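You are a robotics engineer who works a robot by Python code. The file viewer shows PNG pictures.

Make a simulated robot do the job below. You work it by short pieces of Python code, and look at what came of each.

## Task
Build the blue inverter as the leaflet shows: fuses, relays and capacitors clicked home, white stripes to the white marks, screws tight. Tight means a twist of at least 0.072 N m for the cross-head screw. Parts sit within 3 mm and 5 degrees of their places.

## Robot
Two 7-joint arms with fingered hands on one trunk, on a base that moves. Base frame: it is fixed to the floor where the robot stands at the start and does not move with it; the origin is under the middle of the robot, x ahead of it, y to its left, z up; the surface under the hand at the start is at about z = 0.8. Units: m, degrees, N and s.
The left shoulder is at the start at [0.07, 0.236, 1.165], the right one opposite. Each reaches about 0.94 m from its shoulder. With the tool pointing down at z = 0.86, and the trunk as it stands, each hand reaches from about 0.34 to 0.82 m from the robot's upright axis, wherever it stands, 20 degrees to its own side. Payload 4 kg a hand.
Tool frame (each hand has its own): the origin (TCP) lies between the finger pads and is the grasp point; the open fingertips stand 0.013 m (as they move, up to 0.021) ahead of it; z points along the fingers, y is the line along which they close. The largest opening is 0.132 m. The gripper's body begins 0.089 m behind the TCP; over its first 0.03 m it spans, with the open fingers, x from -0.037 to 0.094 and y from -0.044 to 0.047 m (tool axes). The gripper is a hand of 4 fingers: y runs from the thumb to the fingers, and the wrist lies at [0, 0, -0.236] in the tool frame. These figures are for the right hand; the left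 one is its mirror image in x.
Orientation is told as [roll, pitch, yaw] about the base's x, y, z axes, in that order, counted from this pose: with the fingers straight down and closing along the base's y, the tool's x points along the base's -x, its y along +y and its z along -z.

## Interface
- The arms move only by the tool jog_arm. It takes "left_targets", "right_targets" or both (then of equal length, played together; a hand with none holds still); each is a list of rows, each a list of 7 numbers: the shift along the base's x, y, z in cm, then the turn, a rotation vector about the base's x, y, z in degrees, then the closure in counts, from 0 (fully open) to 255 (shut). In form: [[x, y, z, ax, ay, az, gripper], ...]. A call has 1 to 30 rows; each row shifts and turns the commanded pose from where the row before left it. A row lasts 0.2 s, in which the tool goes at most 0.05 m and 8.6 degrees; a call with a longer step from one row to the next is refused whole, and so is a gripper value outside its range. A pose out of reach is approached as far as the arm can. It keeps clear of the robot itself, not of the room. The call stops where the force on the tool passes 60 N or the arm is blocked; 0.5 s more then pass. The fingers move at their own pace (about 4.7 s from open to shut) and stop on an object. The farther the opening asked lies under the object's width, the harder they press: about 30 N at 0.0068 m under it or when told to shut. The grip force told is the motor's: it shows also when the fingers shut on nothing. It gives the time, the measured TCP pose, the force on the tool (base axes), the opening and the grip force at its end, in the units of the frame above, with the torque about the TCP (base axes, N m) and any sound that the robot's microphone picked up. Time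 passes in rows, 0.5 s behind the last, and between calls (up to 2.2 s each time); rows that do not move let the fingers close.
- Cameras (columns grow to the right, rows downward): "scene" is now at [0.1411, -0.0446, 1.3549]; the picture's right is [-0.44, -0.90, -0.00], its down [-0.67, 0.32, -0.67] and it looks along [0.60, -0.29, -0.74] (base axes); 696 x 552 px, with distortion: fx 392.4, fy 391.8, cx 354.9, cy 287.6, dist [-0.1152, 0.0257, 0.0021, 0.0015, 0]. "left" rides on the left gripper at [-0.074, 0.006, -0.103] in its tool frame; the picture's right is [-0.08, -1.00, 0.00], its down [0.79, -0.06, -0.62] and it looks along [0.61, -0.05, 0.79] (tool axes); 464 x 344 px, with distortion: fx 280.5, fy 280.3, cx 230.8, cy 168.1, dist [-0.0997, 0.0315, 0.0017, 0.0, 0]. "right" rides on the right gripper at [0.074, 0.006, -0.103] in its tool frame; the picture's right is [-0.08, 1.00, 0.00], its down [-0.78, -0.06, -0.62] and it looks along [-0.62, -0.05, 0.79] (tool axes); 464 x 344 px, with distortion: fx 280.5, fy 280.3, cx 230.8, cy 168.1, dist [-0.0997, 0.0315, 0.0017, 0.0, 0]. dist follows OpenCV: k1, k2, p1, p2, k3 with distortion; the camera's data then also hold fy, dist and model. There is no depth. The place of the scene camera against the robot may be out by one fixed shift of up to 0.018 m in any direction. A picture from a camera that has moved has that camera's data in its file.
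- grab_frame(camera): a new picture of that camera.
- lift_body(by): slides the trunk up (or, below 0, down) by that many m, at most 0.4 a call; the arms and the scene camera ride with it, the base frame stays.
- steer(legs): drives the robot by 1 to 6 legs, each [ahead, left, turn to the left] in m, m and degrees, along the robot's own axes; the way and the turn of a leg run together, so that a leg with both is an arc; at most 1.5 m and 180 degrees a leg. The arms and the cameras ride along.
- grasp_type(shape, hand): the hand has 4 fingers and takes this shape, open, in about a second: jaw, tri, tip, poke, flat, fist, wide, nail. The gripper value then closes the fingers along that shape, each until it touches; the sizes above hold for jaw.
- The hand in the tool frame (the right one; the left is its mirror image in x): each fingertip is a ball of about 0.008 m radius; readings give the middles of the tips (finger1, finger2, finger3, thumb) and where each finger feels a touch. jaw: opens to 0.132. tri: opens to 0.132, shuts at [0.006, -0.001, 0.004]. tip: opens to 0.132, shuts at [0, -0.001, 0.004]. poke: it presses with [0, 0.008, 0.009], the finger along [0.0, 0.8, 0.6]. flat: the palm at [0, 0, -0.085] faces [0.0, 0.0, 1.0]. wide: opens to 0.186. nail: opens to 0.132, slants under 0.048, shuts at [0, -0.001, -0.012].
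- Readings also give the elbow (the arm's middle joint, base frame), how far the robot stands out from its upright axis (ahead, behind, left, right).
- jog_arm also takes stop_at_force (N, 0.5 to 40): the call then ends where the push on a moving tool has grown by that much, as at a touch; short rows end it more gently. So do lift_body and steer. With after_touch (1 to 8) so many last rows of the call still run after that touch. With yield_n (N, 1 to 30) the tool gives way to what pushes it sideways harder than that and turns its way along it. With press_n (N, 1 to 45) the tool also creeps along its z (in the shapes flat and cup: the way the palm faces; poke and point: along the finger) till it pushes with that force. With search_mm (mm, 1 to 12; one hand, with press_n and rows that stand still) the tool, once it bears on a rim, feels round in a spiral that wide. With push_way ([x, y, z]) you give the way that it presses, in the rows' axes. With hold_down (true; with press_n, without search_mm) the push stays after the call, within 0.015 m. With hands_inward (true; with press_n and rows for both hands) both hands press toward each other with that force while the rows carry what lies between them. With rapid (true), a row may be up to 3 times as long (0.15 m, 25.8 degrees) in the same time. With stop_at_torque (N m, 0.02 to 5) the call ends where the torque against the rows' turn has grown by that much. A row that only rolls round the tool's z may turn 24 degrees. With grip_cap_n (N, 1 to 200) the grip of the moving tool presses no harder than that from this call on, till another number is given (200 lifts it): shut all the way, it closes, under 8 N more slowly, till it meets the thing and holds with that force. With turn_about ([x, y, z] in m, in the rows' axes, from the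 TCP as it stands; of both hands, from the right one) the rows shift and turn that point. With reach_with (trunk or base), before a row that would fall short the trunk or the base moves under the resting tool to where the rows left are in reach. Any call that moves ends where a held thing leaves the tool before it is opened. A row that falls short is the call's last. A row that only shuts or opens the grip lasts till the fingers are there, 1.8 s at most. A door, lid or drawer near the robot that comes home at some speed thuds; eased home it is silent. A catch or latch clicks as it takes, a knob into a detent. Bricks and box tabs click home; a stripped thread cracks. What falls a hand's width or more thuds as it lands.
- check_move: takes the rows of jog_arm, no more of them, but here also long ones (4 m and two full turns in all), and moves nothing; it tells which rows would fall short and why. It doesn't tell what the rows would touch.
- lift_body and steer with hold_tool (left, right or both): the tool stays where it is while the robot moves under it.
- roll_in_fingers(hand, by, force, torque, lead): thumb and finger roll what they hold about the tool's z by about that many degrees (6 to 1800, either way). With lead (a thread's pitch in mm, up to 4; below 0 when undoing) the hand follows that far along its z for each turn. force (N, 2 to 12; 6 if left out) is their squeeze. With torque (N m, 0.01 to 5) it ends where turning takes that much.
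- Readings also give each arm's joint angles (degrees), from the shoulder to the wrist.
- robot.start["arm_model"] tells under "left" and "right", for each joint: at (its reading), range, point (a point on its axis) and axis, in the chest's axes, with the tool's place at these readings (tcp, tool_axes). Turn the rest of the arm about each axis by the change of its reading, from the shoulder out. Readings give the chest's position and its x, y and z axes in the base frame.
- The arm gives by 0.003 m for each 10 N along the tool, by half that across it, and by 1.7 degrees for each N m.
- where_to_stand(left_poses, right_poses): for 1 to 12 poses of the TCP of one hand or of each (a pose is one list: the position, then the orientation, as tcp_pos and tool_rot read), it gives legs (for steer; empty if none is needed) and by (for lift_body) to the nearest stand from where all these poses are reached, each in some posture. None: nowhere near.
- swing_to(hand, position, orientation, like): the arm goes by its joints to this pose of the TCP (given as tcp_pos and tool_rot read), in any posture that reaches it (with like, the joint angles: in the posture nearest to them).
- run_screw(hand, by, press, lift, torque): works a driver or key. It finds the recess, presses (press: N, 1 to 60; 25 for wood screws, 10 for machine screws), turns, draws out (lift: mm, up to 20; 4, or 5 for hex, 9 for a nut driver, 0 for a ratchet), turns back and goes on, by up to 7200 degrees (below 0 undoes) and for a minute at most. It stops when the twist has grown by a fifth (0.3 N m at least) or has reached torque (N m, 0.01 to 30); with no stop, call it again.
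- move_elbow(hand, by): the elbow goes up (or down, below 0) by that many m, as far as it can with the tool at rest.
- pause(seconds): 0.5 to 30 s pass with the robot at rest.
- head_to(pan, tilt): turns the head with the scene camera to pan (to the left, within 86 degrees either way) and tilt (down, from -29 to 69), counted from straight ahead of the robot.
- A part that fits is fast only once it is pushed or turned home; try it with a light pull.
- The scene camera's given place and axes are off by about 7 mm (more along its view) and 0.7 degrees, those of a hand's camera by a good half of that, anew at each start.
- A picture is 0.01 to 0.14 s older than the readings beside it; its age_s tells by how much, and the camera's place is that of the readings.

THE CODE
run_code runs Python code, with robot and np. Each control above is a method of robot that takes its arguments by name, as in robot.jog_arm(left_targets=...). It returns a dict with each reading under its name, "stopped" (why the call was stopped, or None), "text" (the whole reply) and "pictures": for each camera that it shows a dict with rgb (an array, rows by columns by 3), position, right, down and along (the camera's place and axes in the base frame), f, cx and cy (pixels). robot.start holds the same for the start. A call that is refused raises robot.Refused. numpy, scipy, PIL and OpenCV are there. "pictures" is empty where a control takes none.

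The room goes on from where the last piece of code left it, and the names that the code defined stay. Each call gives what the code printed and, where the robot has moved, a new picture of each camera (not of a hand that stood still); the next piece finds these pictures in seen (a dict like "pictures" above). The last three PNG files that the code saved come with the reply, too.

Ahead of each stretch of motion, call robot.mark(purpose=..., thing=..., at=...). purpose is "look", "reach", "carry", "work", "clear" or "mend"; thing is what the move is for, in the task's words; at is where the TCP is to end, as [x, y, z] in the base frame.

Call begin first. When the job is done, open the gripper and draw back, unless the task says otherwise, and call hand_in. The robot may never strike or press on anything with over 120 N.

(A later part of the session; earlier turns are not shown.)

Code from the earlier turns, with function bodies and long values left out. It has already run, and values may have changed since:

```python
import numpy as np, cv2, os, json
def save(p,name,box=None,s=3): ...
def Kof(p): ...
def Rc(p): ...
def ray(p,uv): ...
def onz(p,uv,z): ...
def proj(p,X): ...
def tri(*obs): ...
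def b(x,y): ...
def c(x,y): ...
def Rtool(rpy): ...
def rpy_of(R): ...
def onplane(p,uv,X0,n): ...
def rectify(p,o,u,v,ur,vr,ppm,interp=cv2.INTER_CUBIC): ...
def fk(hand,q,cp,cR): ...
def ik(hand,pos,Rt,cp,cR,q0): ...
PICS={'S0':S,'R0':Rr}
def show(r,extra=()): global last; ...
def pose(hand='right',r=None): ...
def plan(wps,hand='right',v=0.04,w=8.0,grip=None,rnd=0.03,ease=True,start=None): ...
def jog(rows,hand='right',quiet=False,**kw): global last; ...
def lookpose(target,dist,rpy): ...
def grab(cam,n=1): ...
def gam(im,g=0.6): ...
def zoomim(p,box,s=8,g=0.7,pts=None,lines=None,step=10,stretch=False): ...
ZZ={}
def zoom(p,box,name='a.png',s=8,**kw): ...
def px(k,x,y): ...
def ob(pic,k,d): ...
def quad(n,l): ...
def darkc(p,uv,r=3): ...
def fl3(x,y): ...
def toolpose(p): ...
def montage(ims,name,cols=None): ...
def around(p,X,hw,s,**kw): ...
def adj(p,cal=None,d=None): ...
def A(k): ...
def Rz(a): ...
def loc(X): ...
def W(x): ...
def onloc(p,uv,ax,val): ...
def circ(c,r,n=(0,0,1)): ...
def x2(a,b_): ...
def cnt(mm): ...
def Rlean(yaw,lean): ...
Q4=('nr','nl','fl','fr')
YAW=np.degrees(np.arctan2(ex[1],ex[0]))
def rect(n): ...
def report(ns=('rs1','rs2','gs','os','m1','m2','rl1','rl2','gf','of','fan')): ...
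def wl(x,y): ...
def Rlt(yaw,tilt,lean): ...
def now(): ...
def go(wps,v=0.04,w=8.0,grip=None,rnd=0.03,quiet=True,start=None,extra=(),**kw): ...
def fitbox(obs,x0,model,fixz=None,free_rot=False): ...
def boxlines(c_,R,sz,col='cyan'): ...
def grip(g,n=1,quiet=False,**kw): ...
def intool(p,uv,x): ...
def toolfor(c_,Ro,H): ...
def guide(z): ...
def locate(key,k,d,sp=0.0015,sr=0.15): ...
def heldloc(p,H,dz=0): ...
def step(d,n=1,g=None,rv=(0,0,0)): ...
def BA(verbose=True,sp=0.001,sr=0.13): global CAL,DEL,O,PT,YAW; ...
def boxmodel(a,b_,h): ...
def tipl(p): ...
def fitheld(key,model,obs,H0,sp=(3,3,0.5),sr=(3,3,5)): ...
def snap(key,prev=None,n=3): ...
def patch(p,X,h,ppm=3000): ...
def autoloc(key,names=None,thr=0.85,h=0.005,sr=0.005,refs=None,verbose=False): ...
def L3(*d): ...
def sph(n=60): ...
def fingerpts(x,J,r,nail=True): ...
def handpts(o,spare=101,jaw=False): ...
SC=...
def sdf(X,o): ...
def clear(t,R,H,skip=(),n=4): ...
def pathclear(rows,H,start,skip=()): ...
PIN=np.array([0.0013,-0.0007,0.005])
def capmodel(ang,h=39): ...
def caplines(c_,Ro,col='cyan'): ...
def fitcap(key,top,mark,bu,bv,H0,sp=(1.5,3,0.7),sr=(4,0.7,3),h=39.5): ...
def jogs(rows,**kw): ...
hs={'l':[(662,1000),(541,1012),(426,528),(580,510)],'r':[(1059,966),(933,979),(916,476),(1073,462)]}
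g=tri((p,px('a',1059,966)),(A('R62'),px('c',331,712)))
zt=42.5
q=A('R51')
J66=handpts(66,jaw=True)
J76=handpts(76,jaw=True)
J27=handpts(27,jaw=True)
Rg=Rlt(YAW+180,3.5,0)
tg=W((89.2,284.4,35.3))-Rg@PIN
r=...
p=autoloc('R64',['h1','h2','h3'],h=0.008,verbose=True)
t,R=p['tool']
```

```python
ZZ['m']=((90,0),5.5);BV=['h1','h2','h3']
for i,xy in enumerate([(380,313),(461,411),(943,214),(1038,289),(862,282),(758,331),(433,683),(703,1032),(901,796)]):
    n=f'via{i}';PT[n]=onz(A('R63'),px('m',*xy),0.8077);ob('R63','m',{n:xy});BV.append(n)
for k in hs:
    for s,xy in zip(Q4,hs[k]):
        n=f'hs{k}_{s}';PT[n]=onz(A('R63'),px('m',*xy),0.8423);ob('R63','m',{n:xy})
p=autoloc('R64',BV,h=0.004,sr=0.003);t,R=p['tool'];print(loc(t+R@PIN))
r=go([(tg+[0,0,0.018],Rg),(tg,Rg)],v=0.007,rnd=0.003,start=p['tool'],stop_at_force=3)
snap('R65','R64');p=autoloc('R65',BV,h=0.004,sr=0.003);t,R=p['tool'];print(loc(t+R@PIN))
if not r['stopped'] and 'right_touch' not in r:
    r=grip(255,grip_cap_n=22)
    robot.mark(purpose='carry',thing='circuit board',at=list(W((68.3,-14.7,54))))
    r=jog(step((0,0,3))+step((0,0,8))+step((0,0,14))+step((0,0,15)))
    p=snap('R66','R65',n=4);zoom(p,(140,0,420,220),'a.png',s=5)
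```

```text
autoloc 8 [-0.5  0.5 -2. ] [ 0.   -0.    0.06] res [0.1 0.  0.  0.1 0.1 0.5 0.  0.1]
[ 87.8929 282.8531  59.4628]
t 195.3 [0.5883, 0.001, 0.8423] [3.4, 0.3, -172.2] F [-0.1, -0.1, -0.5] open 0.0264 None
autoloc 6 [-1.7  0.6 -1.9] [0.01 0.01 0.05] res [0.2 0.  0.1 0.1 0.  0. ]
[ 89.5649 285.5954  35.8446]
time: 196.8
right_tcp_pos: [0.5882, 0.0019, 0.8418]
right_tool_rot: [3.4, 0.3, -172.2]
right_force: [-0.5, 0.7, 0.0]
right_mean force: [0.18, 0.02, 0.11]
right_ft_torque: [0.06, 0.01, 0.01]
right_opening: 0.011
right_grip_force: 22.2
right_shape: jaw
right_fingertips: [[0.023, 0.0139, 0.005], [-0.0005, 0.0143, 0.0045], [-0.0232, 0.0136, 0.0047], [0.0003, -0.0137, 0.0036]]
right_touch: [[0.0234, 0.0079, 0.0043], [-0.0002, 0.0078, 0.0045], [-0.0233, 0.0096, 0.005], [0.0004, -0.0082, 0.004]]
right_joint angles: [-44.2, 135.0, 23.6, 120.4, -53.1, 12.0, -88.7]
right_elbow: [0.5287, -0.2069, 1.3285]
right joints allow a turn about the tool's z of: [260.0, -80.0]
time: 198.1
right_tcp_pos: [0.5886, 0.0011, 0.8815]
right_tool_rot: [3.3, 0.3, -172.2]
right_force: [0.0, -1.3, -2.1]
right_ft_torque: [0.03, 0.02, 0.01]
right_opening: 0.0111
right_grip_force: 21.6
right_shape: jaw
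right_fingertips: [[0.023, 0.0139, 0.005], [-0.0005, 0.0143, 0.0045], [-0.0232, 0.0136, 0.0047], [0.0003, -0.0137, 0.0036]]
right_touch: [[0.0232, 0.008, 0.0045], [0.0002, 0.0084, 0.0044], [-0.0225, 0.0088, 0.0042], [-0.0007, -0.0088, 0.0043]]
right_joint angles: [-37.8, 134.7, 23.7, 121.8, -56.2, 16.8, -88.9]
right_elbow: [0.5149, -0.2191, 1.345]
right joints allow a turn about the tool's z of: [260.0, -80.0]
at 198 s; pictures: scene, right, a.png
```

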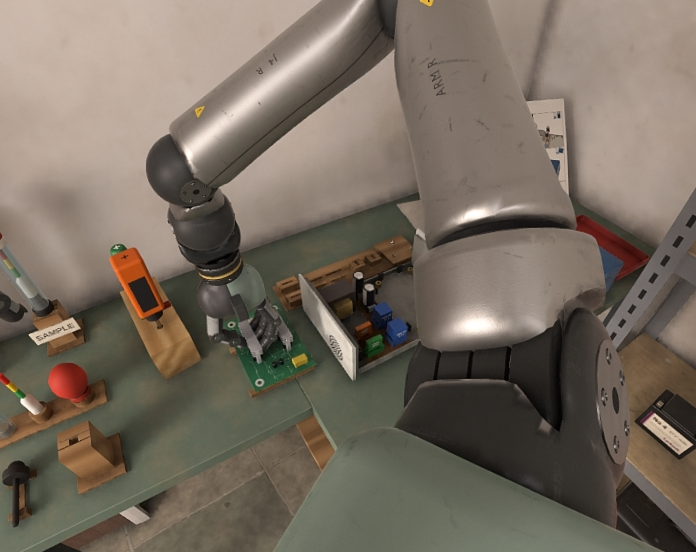

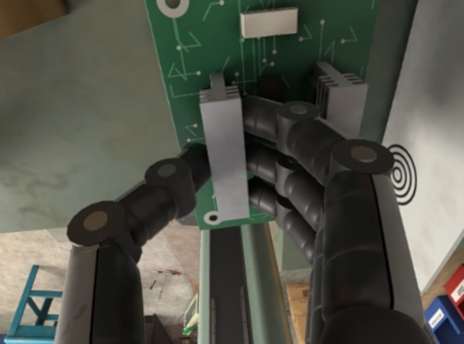

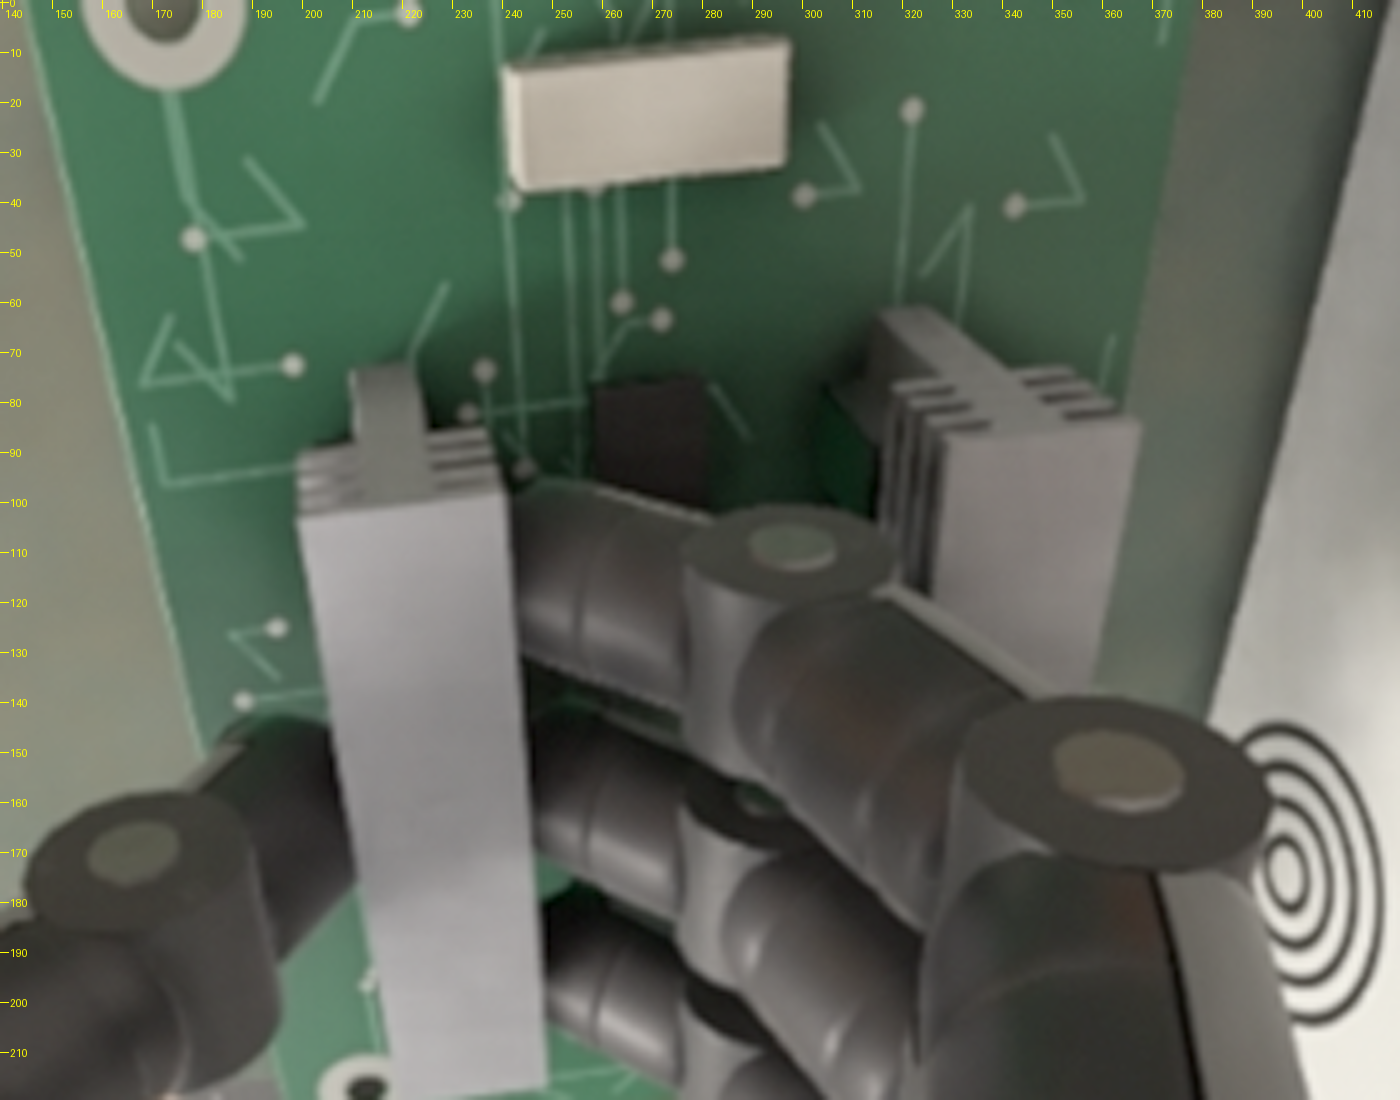

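```python
import inspect
print({k:np.round(loc(v),1).tolist() for k,v in PT.items()})
print(SC)
```

```text
{'rs1_nr': [-9.4, 33.7, 24.5], 'rs1_nl': [-9.6, 64.6, 24.6], 'rs1_fl': [19.6, 64.7, 24.6], 'rs1_fr': [19.6, 33.7, 24.6], 'rs2_nr': [35.9, 33.7, 24.5], 'rs2_nl': [35.8, 64.7, 24.6], 'rs2_fl': [64.9, 64.6, 24.5], 'rs2_fr': [64.6, 33.7, 24.6], 'gs_nr': [-5.7, 81.1, 24.4], 'gs_nl': [-5.9, 115.9, 24.4], 'gs_fl': [10.2, 116.0, 24.4], 'gs_fr': [10.1, 81.0, 24.4], 'os_nr': [28.2, 81.1, 24.4], 'os_nl': [28.1, 116.1, 24.4], 'os_fl': [44.6, 116.2, 24.4], 'os_fr': [44.2, 81.0, 24.4], 'm1_nr': [81.8, 40.4, 24.5], 'm1_nl': [81.8, 58.0, 24.5], 'm1_fl': [87.8, 57.9, 24.6], 'm1_fr': [87.7, 40.3, 24.6], 'm2_nr': [122.0, 40.7, 24.5], 'm2_nl': [122.0, 58.0, 24.5], 'm2_fl': [128.1, 58.0, 24.5], 'm2_fr': [128.0, 40.5, 24.5], 'post1': [0.0, 0.0, 20.2], 'post2': [136.7, 0.0, 20.2], 'post3': [136.2, -81.3, 20.2], 'sc1': [199.7, -83.7, 14.4], 'rl2_nr': [207.0, 41.8, 36.2], 'rl2_nl': [206.8, 68.1, 36.1], 'rl2_fl': [232.8, 68.0, 36.2], 'rl2_fr': [232.4, 41.5, 36.1], 'rl1_nr': [206.8, 89.1, 36.1], 'rl1_nl': [206.2, 114.9, 36.2], 'rl1_fl': [233.0, 115.0, 36.2], 'rl1_fr': [232.5, 88.9, 36.2], 'gf_nr': [237.5, 143.2, 33.8], 'gf_nl': [237.6, 172.6, 33.9], 'gf_fl': [245.9, 171.8, 33.9], 'gf_fr': [246.1, 142.7, 33.9], 'of_nr': [193.6, 142.6, 33.9], 'of_nl': [193.2, 172.1, 34.0], 'of_fl': [201.7, 172.2, 33.9], 'of_fr': [201.7, 142.6, 33.9], 'cap1': [219.9, 1.2, 52.5], 'fan_nr': [329.5, 110.1, 46.3], 'fan_nl': [332.0, 125.4, 46.3], 'fan_fl': [381.6, 115.7, 46.3], 'fan_fr': [378.1, 100.7, 46.3], 'fanfoot': [329.2, 110.0, -2.7], 'cap2': [220.0, -41.0, 52.4], 'sc2': [240.5, -107.0, 14.7], 'tr_nr': [102.9, 75.4, 63.5], 'tr_nl': [103.3, 139.5, 63.4], 'tr_fr': [139.9, 75.5, 64.0], 'lp_f': [164.7, 159.0, 98.1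], 'lpi_f': [159.4, 146.1, 87.4], 'cs1_nr': [82.3, 37.5, 23.2], 'cs1_nl': [82.4, 60.6, 24.4], 'cs1_fr': [108.6, 37.1, 23.9], 'cs2_nr': [122.4, 37.6, 23.2], 'cs2_nl': [122.3, 61.3, 24.8], 'cs2_fl': [149.1, 60.8, 25.4], 'cs2_fr': [148.8, 36.9, 24.3], 'ra_nr': [-7.9, 36.2, 50.6], 'ra_nl': [-7.9, 62.2, 50.6], 'ra_fl': [18.1, 62.2, 50.6], 'ra_fr': [18.1, 36.2, 50.6], 'h1': [20.9, 298.2, 7.7], 'h2': [157.3, 298.9, 7.7], 'h3': [157.4, 217.7, 7.7], 'via0': [137.1, 300.0, 7.7], 'via1': [124.1, 292.7, 7.7], 'via2': [141.8, 232.3, 7.7], 'via3': [132.1, 221.1, 7.7], 'via4': [134.8, 242.2, 7.7], 'via5': [130.1, 255.1, 7.7], 'via6': [86.9, 304.1, 7.7], 'via7': [18.6, 274.3, 7.7], 'via8': [60.9, 240.4, 7.7], 'hsl_nr': [55.3, 275.8, 42.3], 'hsl_nl': [55.1, 291.9, 42.3], 'hsl_fl': [123.3, 292.2, 42.3], 'hsl_fr': [123.4, 275.7, 42.3], 'hsr_nr': [54.8, 223.4, 42.3], 'hsr_nl': [54.6, 240.1, 42.3], 'hsr_fl': [123.6, 240.2, 42.3], 'hsr_fr': [123.6, 223.6, 42.3]}
{'lpanel': ((-27.5, 152, 0), (165, 159.5, 98.5)), 'lpanel_in': ((-21.5, 145.5, 0), (159.5, 152, 88.5)), 'rpanel': ((-27.5, -115.5, 0), (165, -108, 98.5)), 'rpanel_in': ((-21.5, -108, 0), (159.5, -101.5, 88.5)), 'trafo': ((102.5, 75, 0), (140.5, 140, 64.5)), 'coil': ((87, 86, 18), (156, 129, 55)), 'fan': ((2.5, 128, 0), (54, 145, 60)), 'guide': ((-1.5, 124, 0), (58.5, 145, 36)), 'rimn': ((-22, -102, 0), (-18, 146, 21)), 'rimf': ((155, -102, 0), (160, 146, 21)), 'floor': ((-22, -102, 0), (160, 146, 12)), 'table': ((-200, -700, -50), (412, 700, -3)), 'wall': ((412, -700, -50), (500, 700, 900)), 'rack': ((178, -135, -5), (262, 185, 3)), 'rs': ((-9.5, 33.5, 0), (65, 65, 25)), 'cs': ((81, 36, 0), (150, 62, 24)), 'fs': ((-6, 81, 0), (45, 116, 25)), 'gfuse': ((-2.2, 83.5, 0), (6.6, 113.5, 45.5)), 'hold': ((186, 137, 0), (254, 177, 14)), 'scblock':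 ((185, -135, 0), (256, -68, 11)), 'ofuse': ((31.8, 83.5, 0), (40.8, 113.5, 46)), 'capA': ((135.7, 49.2), 10.6, 64), 'capB': ((95.7, 49.2), 10.6, 64), 'relA': ((-8, 36, 0), (18.2, 62.3, 51)), 'relB': ((37.2, 36, 0), (63.4, 62.3, 51)), 'hsr': ((55, 223.5, 0), (123.7, 240.2, 42.5)), 'hsl': ((55, 275.8, 0), (123.7, 292, 42.5))}
at 198 s; pictures: none, as the robot has not moved
```

```python
zoom(PICS['R66'],(140,0,400,260),'a.png',5)
zoom(PICS['R66'],(0,0,464,344),'b.png',2)
sc=grab('scene',2);zoom(sc,(0,0,696,552),'c.png',2)
```

```text
at 198 s; pictures: a.png, b.png, c.png
```

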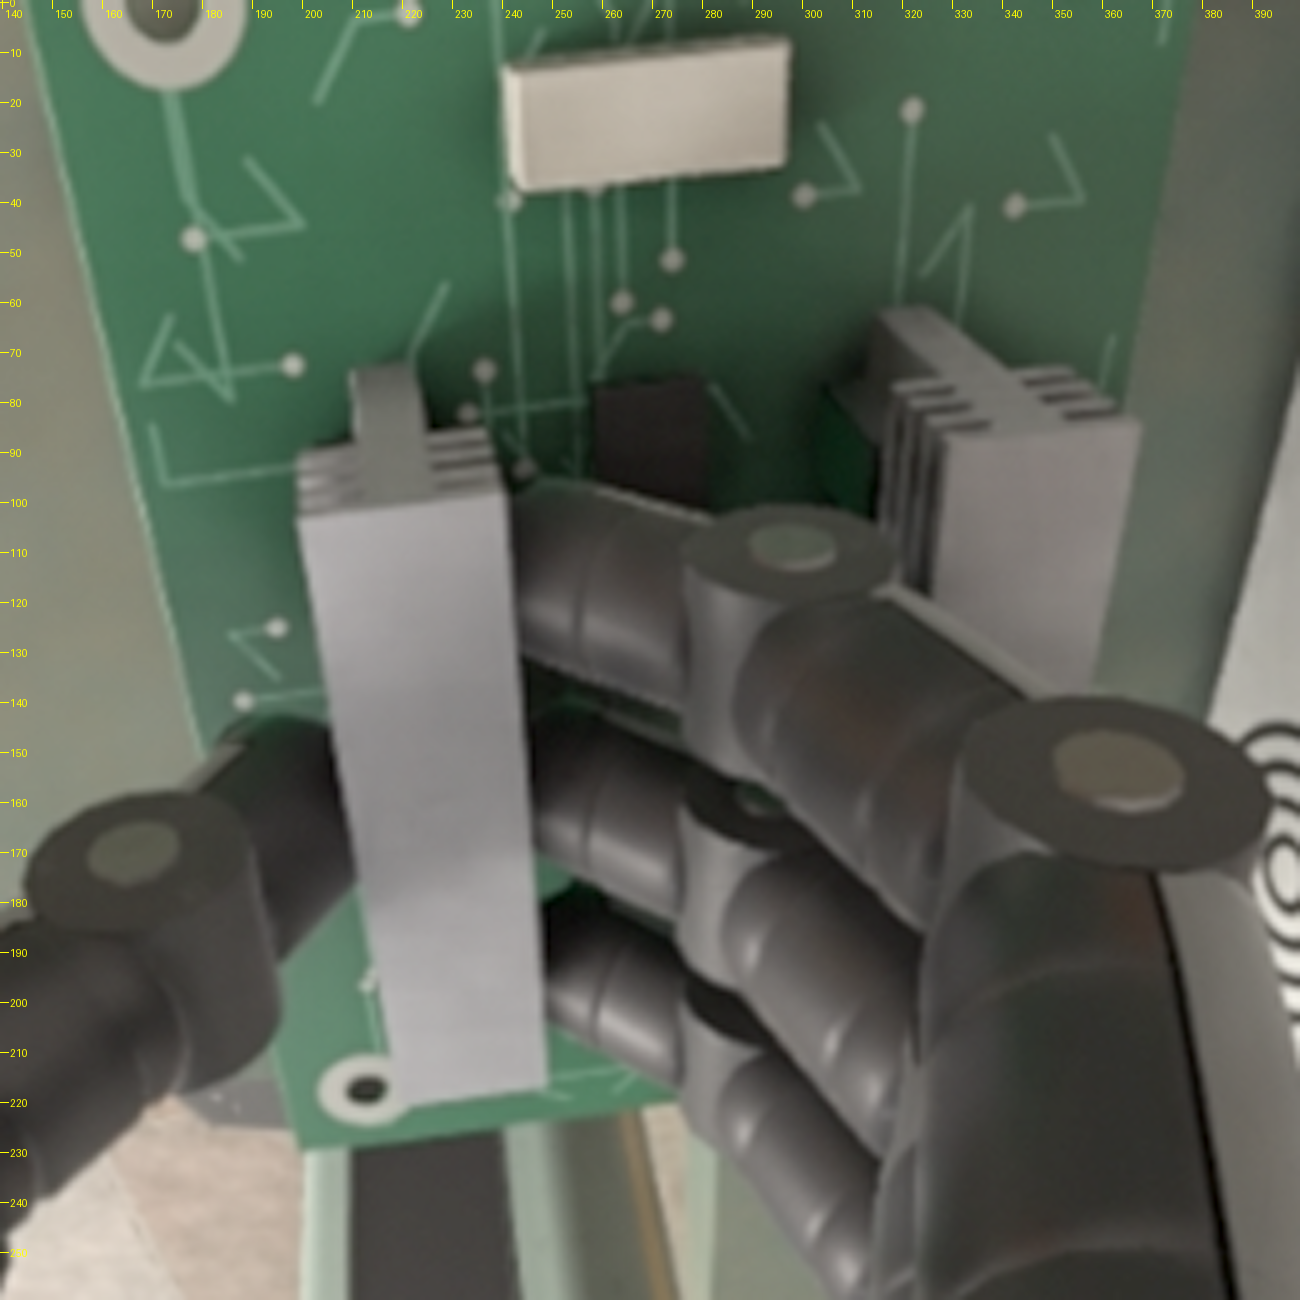

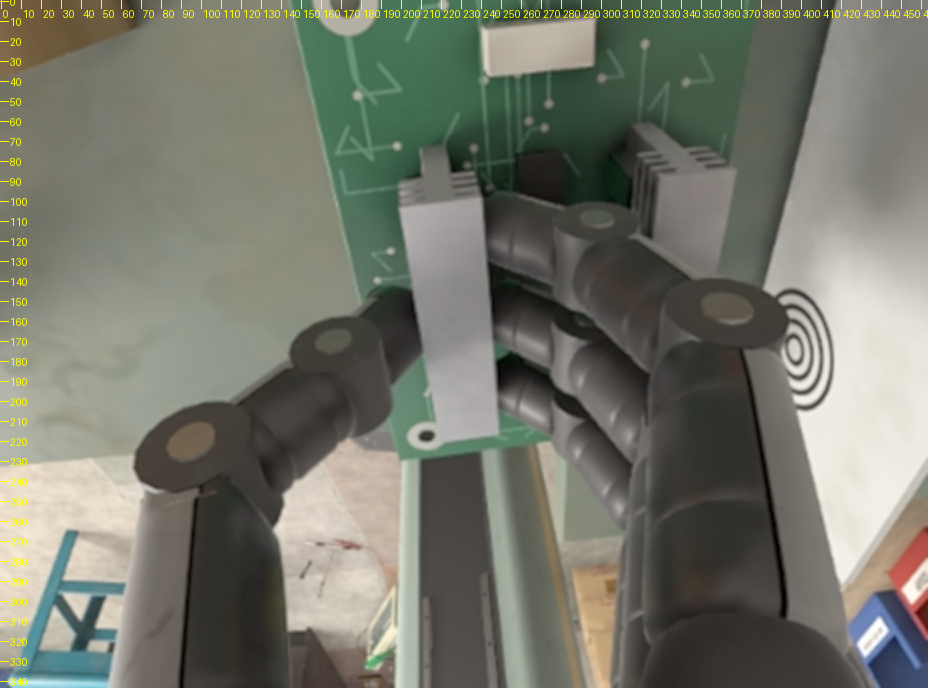

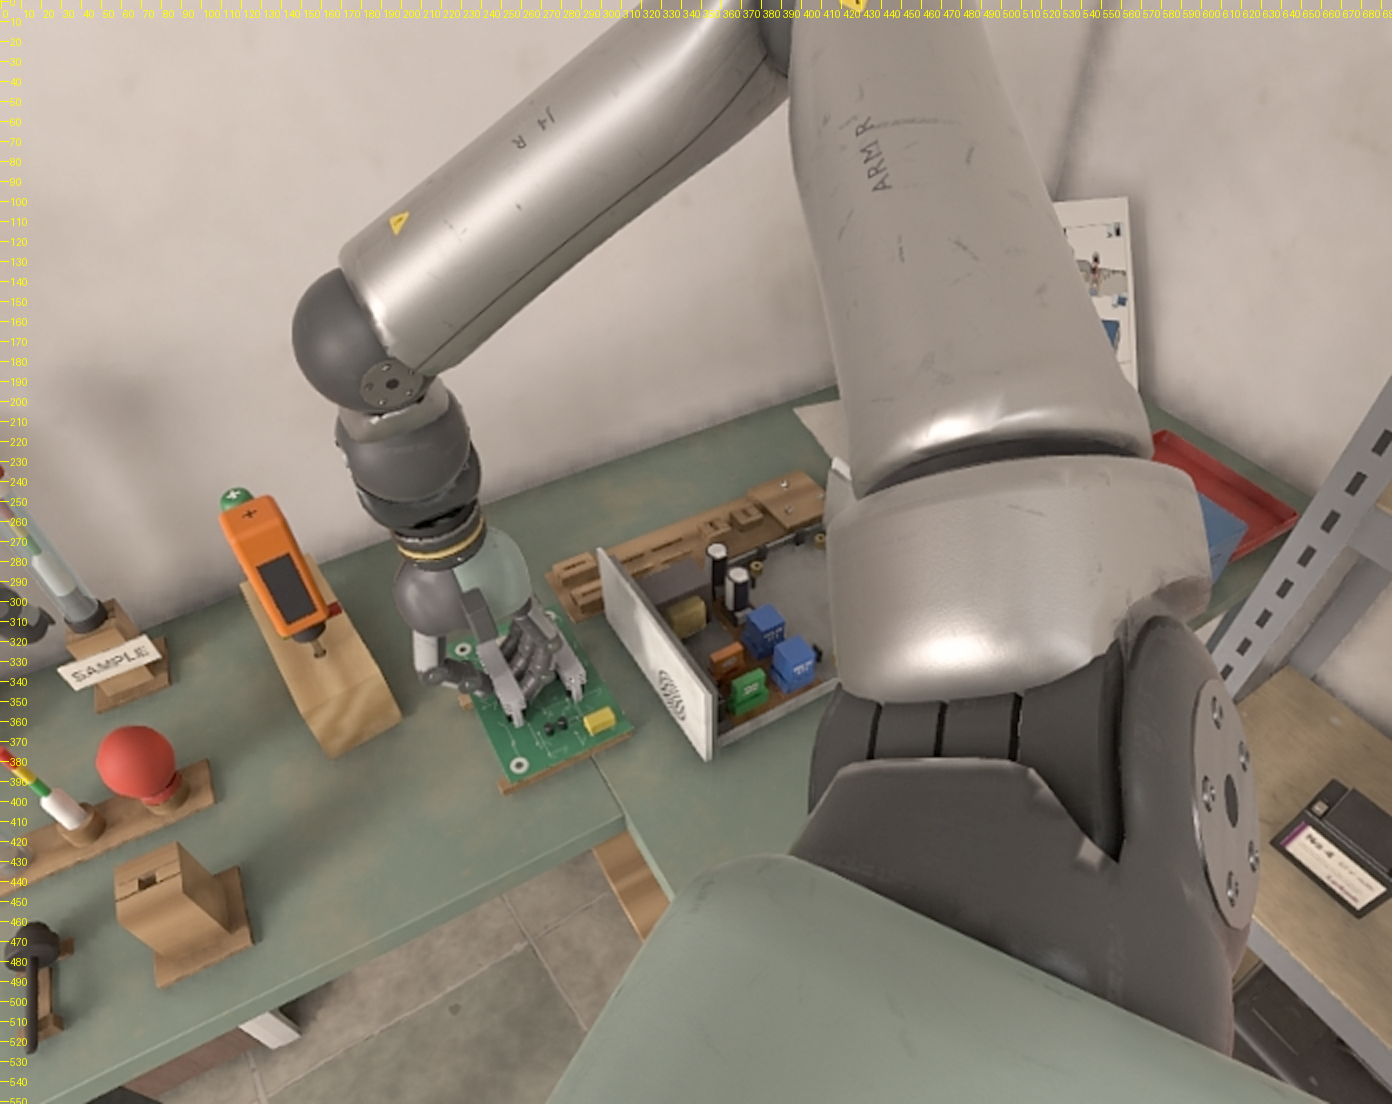

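```python
h1,h2,h3=[PT[k] for k in('h1','h2','h3')]
byaw=np.degrees(np.arctan2(*(h2-h1)[1::-1]));print('board yaw',byaw-YAW)
RB=Rz(byaw)
BM={n:RB.T@(PT[n]-h1)*1000 for n in PT if n[:3] in('via','hsl','hsr') or n in('h1','h2','h3')}
print({k:v.round(1) for k,v in BM.items()})
t,R=A('R65')['tool'];H0=(R.T@(h1-t),R.T@RB)
o={n:px('a',*xy) for n,xy in dict(via0=(194,239),via1=(293,366),via2=(912,110),via3=(1015,206),via4=(805,196),via5=(672,260),via6=(244,701),h1=(367,1090),hsl_fl=(296,518),hsl_fr=(503,492),hsl_nr=(548,1085),hsr_fl=(945,438),hsr_fr=(1141,422)).items()}
HB=fitheld('R66',BM,o,H0,sp=(5,5,8),sr=(8,8,5))
heldloc(A('R66'),HB)
print(A('R66')['tool'][0],now()[0])
```

```text
board yaw 0.2940373428455203
{'h1': array([0., 0., 0.]), 'h2': array([136.4,  -0. ,   0. ]), 'h3': array([136.1, -81.2,   0. ]), 'via0': array([116.2,   1.2,  -0. ]), 'via1': array([103.2,  -6. ,  -0. ]), 'via2': array([120.6, -66.5,  -0. ]), 'via3': array([110.9, -77.7,  -0. ]), 'via4': array([113.6, -56.6,  -0. ]), 'via5': array([109. , -43.6,  -0. ]), 'via6': array([66. ,  5.6, -0. ]), 'via7': array([ -2.4, -23.8,  -0. ]), 'via8': array([ 39.7, -58.1,  -0. ]), 'hsl_nr': array([ 34.3, -22.6,  34.6]), 'hsl_nl': array([34.2, -6.5, 34.6]), 'hsl_fl': array([102.3,  -6.5,  34.6]), 'hsl_fr': array([102.4, -23. ,  34.6]), 'hsr_nr': array([ 33.6, -75. ,  34.6]), 'hsr_nl': array([ 33.4, -58.3,  34.6]), 'hsr_fl': array([102.4, -58.5,  34.6]), 'hsr_fr': array([102.3, -75.1,  34.6])}
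held fit [ 0.1 -0.9 -1.1  1.6 -0.1 -0.1] res [-0.   0.1 -0.1 -0.2 -0.3  0.1 -0.2  0.2 -0.3  0.3 -0.3 -0.  -0.1 -0.3  0.5 -0.2 -0.3 -0.1  0.2 -0.3 -0.2  0.   0.2  0.5  0.6 -0.2]
held top [ 19.7 297.3  48. ] bottom [ 19.7 297.3  48. ] rot [1.6 0.1 0.3]
[0.5859 0.0008 0.8801] [0.5871 0.0008 0.8815]
at 198 s; pictures: none, as the robot has not moved
```

```python
for k in('hsr','hsl'): SC.pop(k,None)
RBt=Rz(YAW)
def bw(x,y,z): return toolfor(W((x,y,z)),RBt,HB)
wps=[bw(16,290,124),bw(1,40,124),bw(0,1,90),bw(0,1,50)]
st=now();rows=plan(wps,'right',0.035,8,None,0.03,start=st)
Hh=handpts(16,jaw=True)
g=np.array(np.meshgrid(np.linspace(-12,148,17),np.linspace(-93.5,13,22),[-2.5,0])).reshape(3,-1).T
Hh['board']=(HB[0]*1000+g@HB[1].T)
print(len(rows),pathclear(rows,Hh,st))
robot.mark(purpose='carry',thing='green board',at=[float(x) for x in bw(0,0,22)[0]])
r=jog(rows,quiet=True)
p=snap('R67');zoom(p,(0,0,464,344),'a.png',3,pts=[proj(p,PT[n]) for n in PT if n[:2] in('ra','cs','m1','m2','tr','rs','po')])
```

```text
14 [(9.0, 'board', 'rpanel_in', 12), (9.0, 'board', 'rpanel_in', 13), (11.6, 'board', 'rpanel_in', 11), (23.0, 'board', 'lpanel', 3)]
t 201.4 [0.6097, -0.2965, 0.8823] [5.1, 0.4, -172.2] F [-1.1, -0.9, -2.0] open 0.0116 None
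Traceback (most recent call last):
  File "code101", line 12, in <module>
    p=snap('R67');zoom(p,(0,0,464,344),'a.png',3,pts=[proj(p,PT[n]) for n in PT if n[:2] in('ra','cs','m1','m2','tr','rs','po')])
                  ~~~~^^^^^^^^^^^^^^^^^^^^^^^^^^^^^^^^^^^^^^^^^^^^^^^^^^^^^^^^^^^^^^^^^^^^^^^^^^^^^^^^^^^^^^^^^^^^^^^^^^^^^^^^^^^
  File "code14", line 26, in zoom
    box=[int(round(x)) for x in box];ZZ[name[0]]=(box,s);zoomim(p,box,s,**kw).save(name)
                                                         ~~~~~~^^^^^^^^^^^^^^
  File "code14", line 17, in zoomim
    for uv in np.atleast_2d(proj(p,pts)):
                            ~~~~^^^^^^^
  File "code2", line 15, in proj
    X=np.atleast_2d(np.array(X,float)); Xc=(X-p['position'])@Rc(p)
                                            ~^~~~~~~~~~~~~~
ValueError: operands could not be broadcast together with shapes (33,2) (3,)
at 201 s; pictures: scene, right
```

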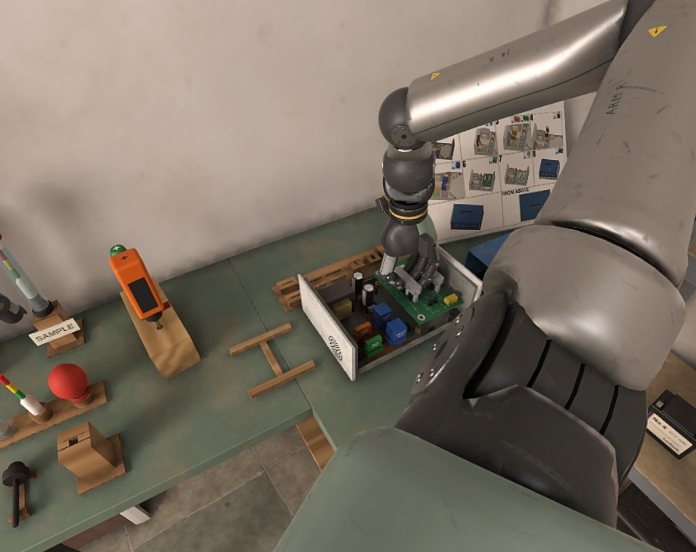

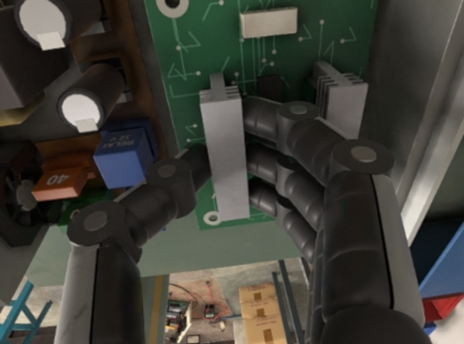

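```python
p=A('R67');zoom(p,(0,0,230,240),'a.png',6,pts=[PT[n] for n in PT if n[:2] in('ra','cs','m1','m2','tr','rs','po','os')])
zoom(p,(140,0,400,260),'b.png',5)
zoom(A('R62'),(0,0,464,344),'c.png',3)
PICS['S67']=grab('scene',3)
```

```text
at 201 s; pictures: a.png, b.png, c.png
```

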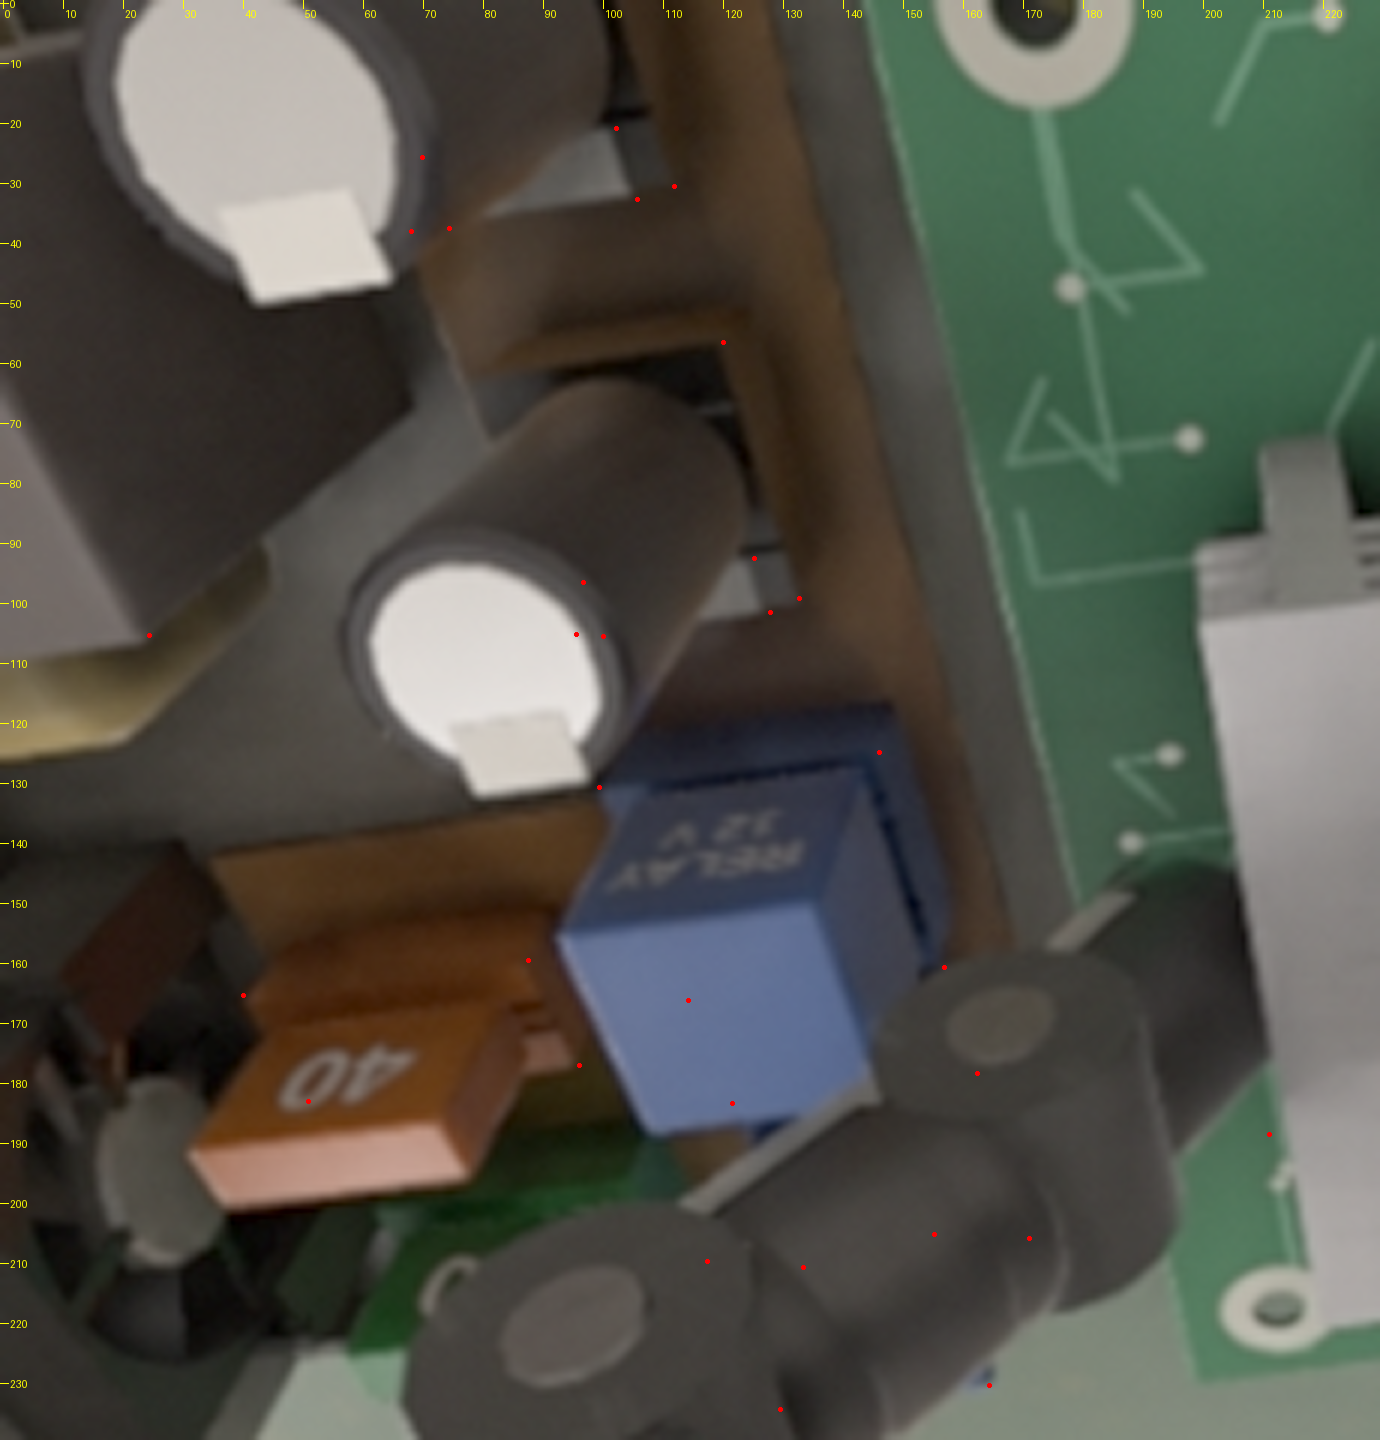

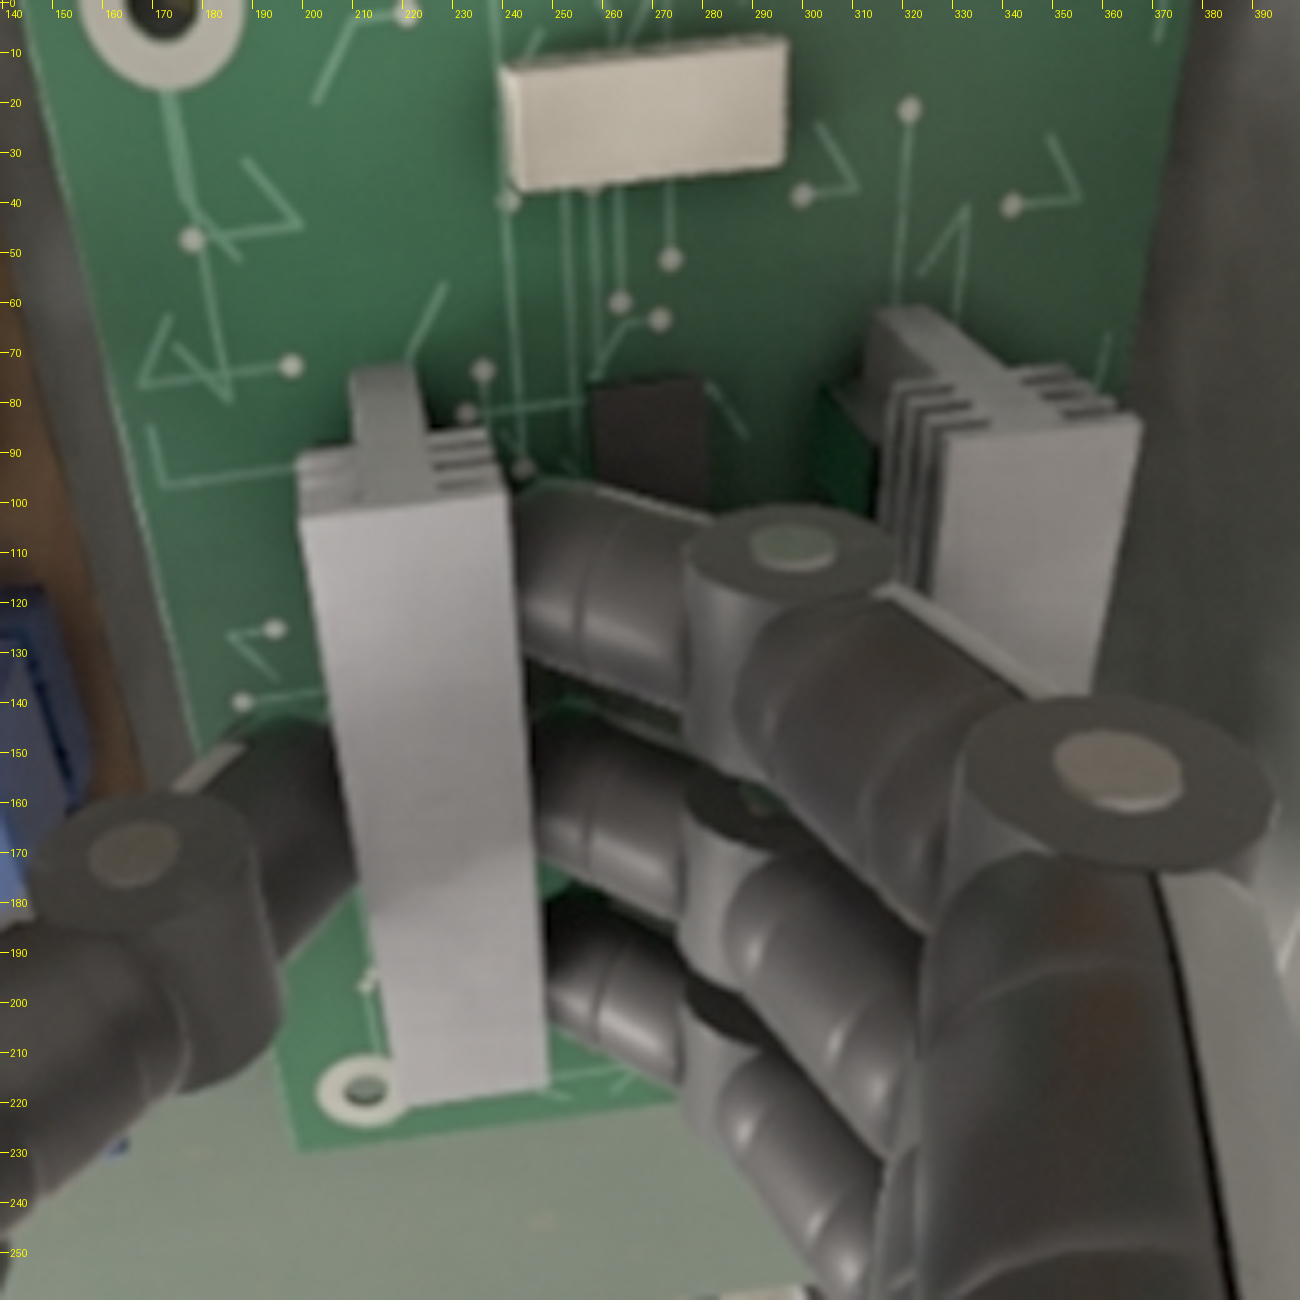

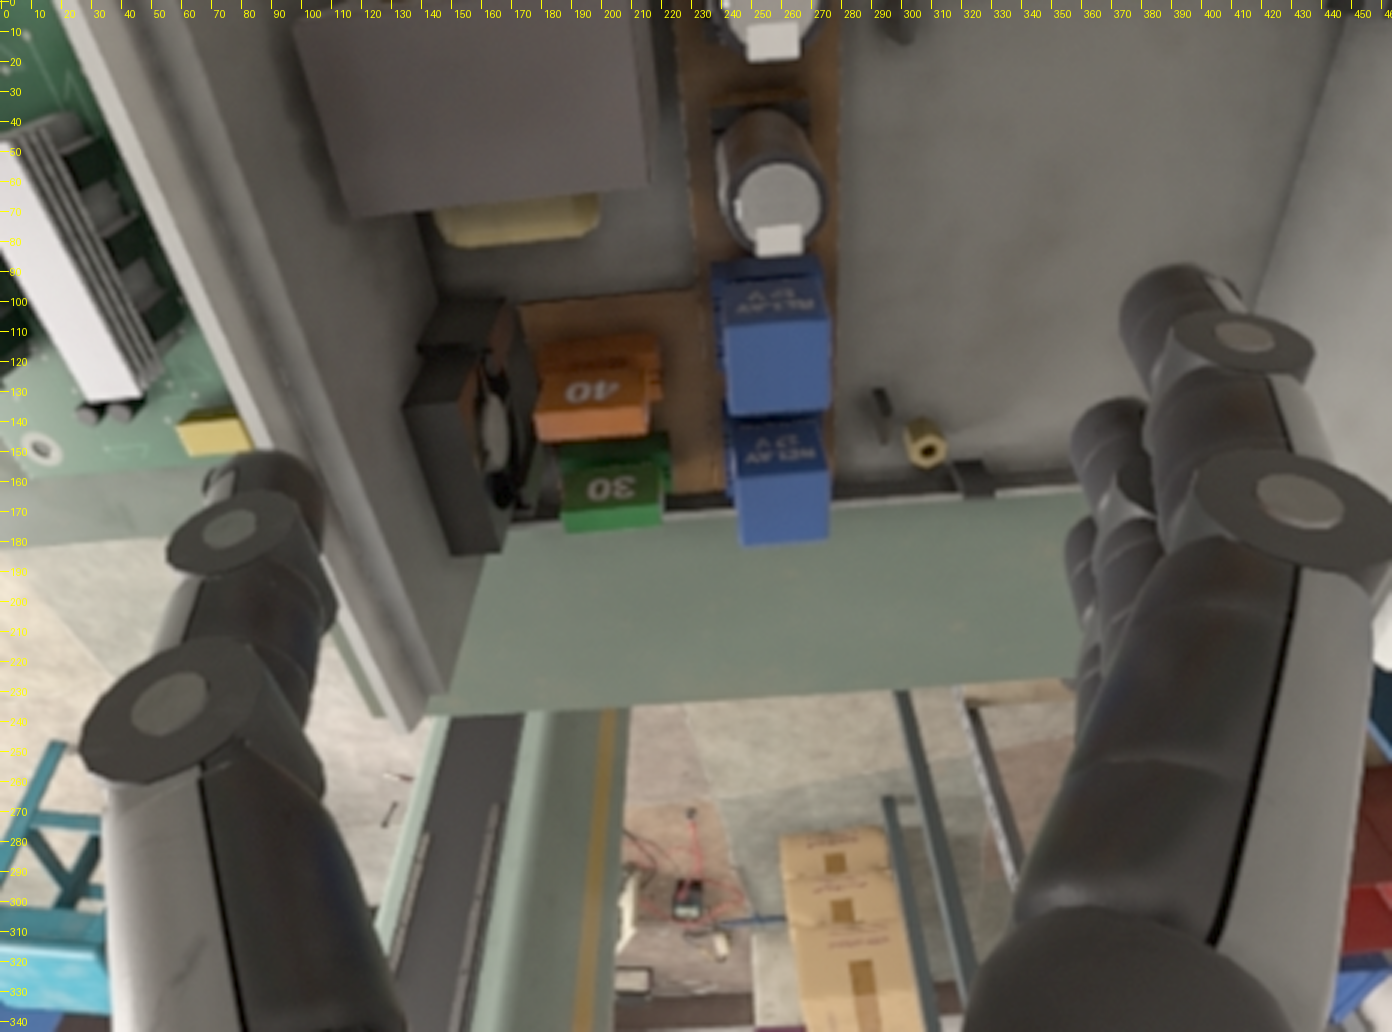

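```python
for n,xy in dict(rb_nr=(37.3,36.2),rb_nl=(37.3,62.2),rb_fl=(63.3,62.2),rb_fr=(63.3,36.2)).items(): PT[n]=W((*xy,50.6))
p=locate('R67','a',dict(m2_nr=(630,194),m2_fr=(611,125),m1_nr=(763,611),m1_fr=(748,559),tr_nr=(143,640),os_nr=(574,1068),rs2_fl=(598,790),rb_fl=(557,937),rb_fr=(814,904),rb_nl=(654,1135)))
o={n:px('b',*xy) for n,xy in dict(via0=(192,239),via1=(291,366),via2=(909,110),via3=(1012,205),via4=(802,195),via5=(670,259),via6=(242,702),h1=(365,1090),hsl_fl=(298,518),hsl_fr=(504,492),hsl_nr=(549,1085),hsr_fl=(946,437),hsr_fr=(1142,420)).items()}
HB=fitheld('R67',BM,o,HB,sp=(5,5,8),sr=(8,8,5))
heldloc(p,HB)
t,R=p['tool']
for k in('h1','h2','h3'): print(k,loc(t+R@(HB[0]+HB[1]@BM[k]/1000)).round(1))
```

```text
locate [-0.5  0.3 -0.6] [-0.21  0.17 -0.22] res [-0.2 -0.2  0.8  0.   0.9  0.1  0.6 -0.1  0.3  0.5 -0.1  0.1 -0.  -0.1 -1.1 -0.1  0.  -0.6 -1.2  0.4]
held fit [ 0.1 -0.3 -0.2  0.5  0.1  0.1] res [-0.1  0.1 -0.1 -0.2 -0.2 -0.1 -0.2  0.2 -0.1  0.3 -0.2  0.1 -0.1 -0.3  0.6 -0.  -0.4  0.   0.4 -0.4 -0.2 -0.   0.2  0.5  0.3 -0.1]
held top [-1.4  0.1 49.8] bottom [-1.4  0.1 49.8] rot [ 0.2  0.2 -0. ]
h1 [-1.4  0.1 49.8]
h2 [135.    0.1  49.3]
h3 [134.6 -81.1  49. ]
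at 201 s; pictures: none, as the robot has not moved
```

```python
r=go([bw(0.1,0,32.5)],v=0.008,start=p['tool'])
p=snap('R68','R67');zoom(p,(0,0,230,240),'a.png',6,pts=[PT[n] for n in PT if n[:2] in('ra','rb','cs','m1','m2','tr','rs','po','os')])
```

```text
t 202.8 [0.612, -0.2932, 0.8655] [5.3, 0.7, -172.2] F [-0.3, 0.5, -1.8] open 0.0116 None
at 203 s; pictures: scene, right, a.png
```

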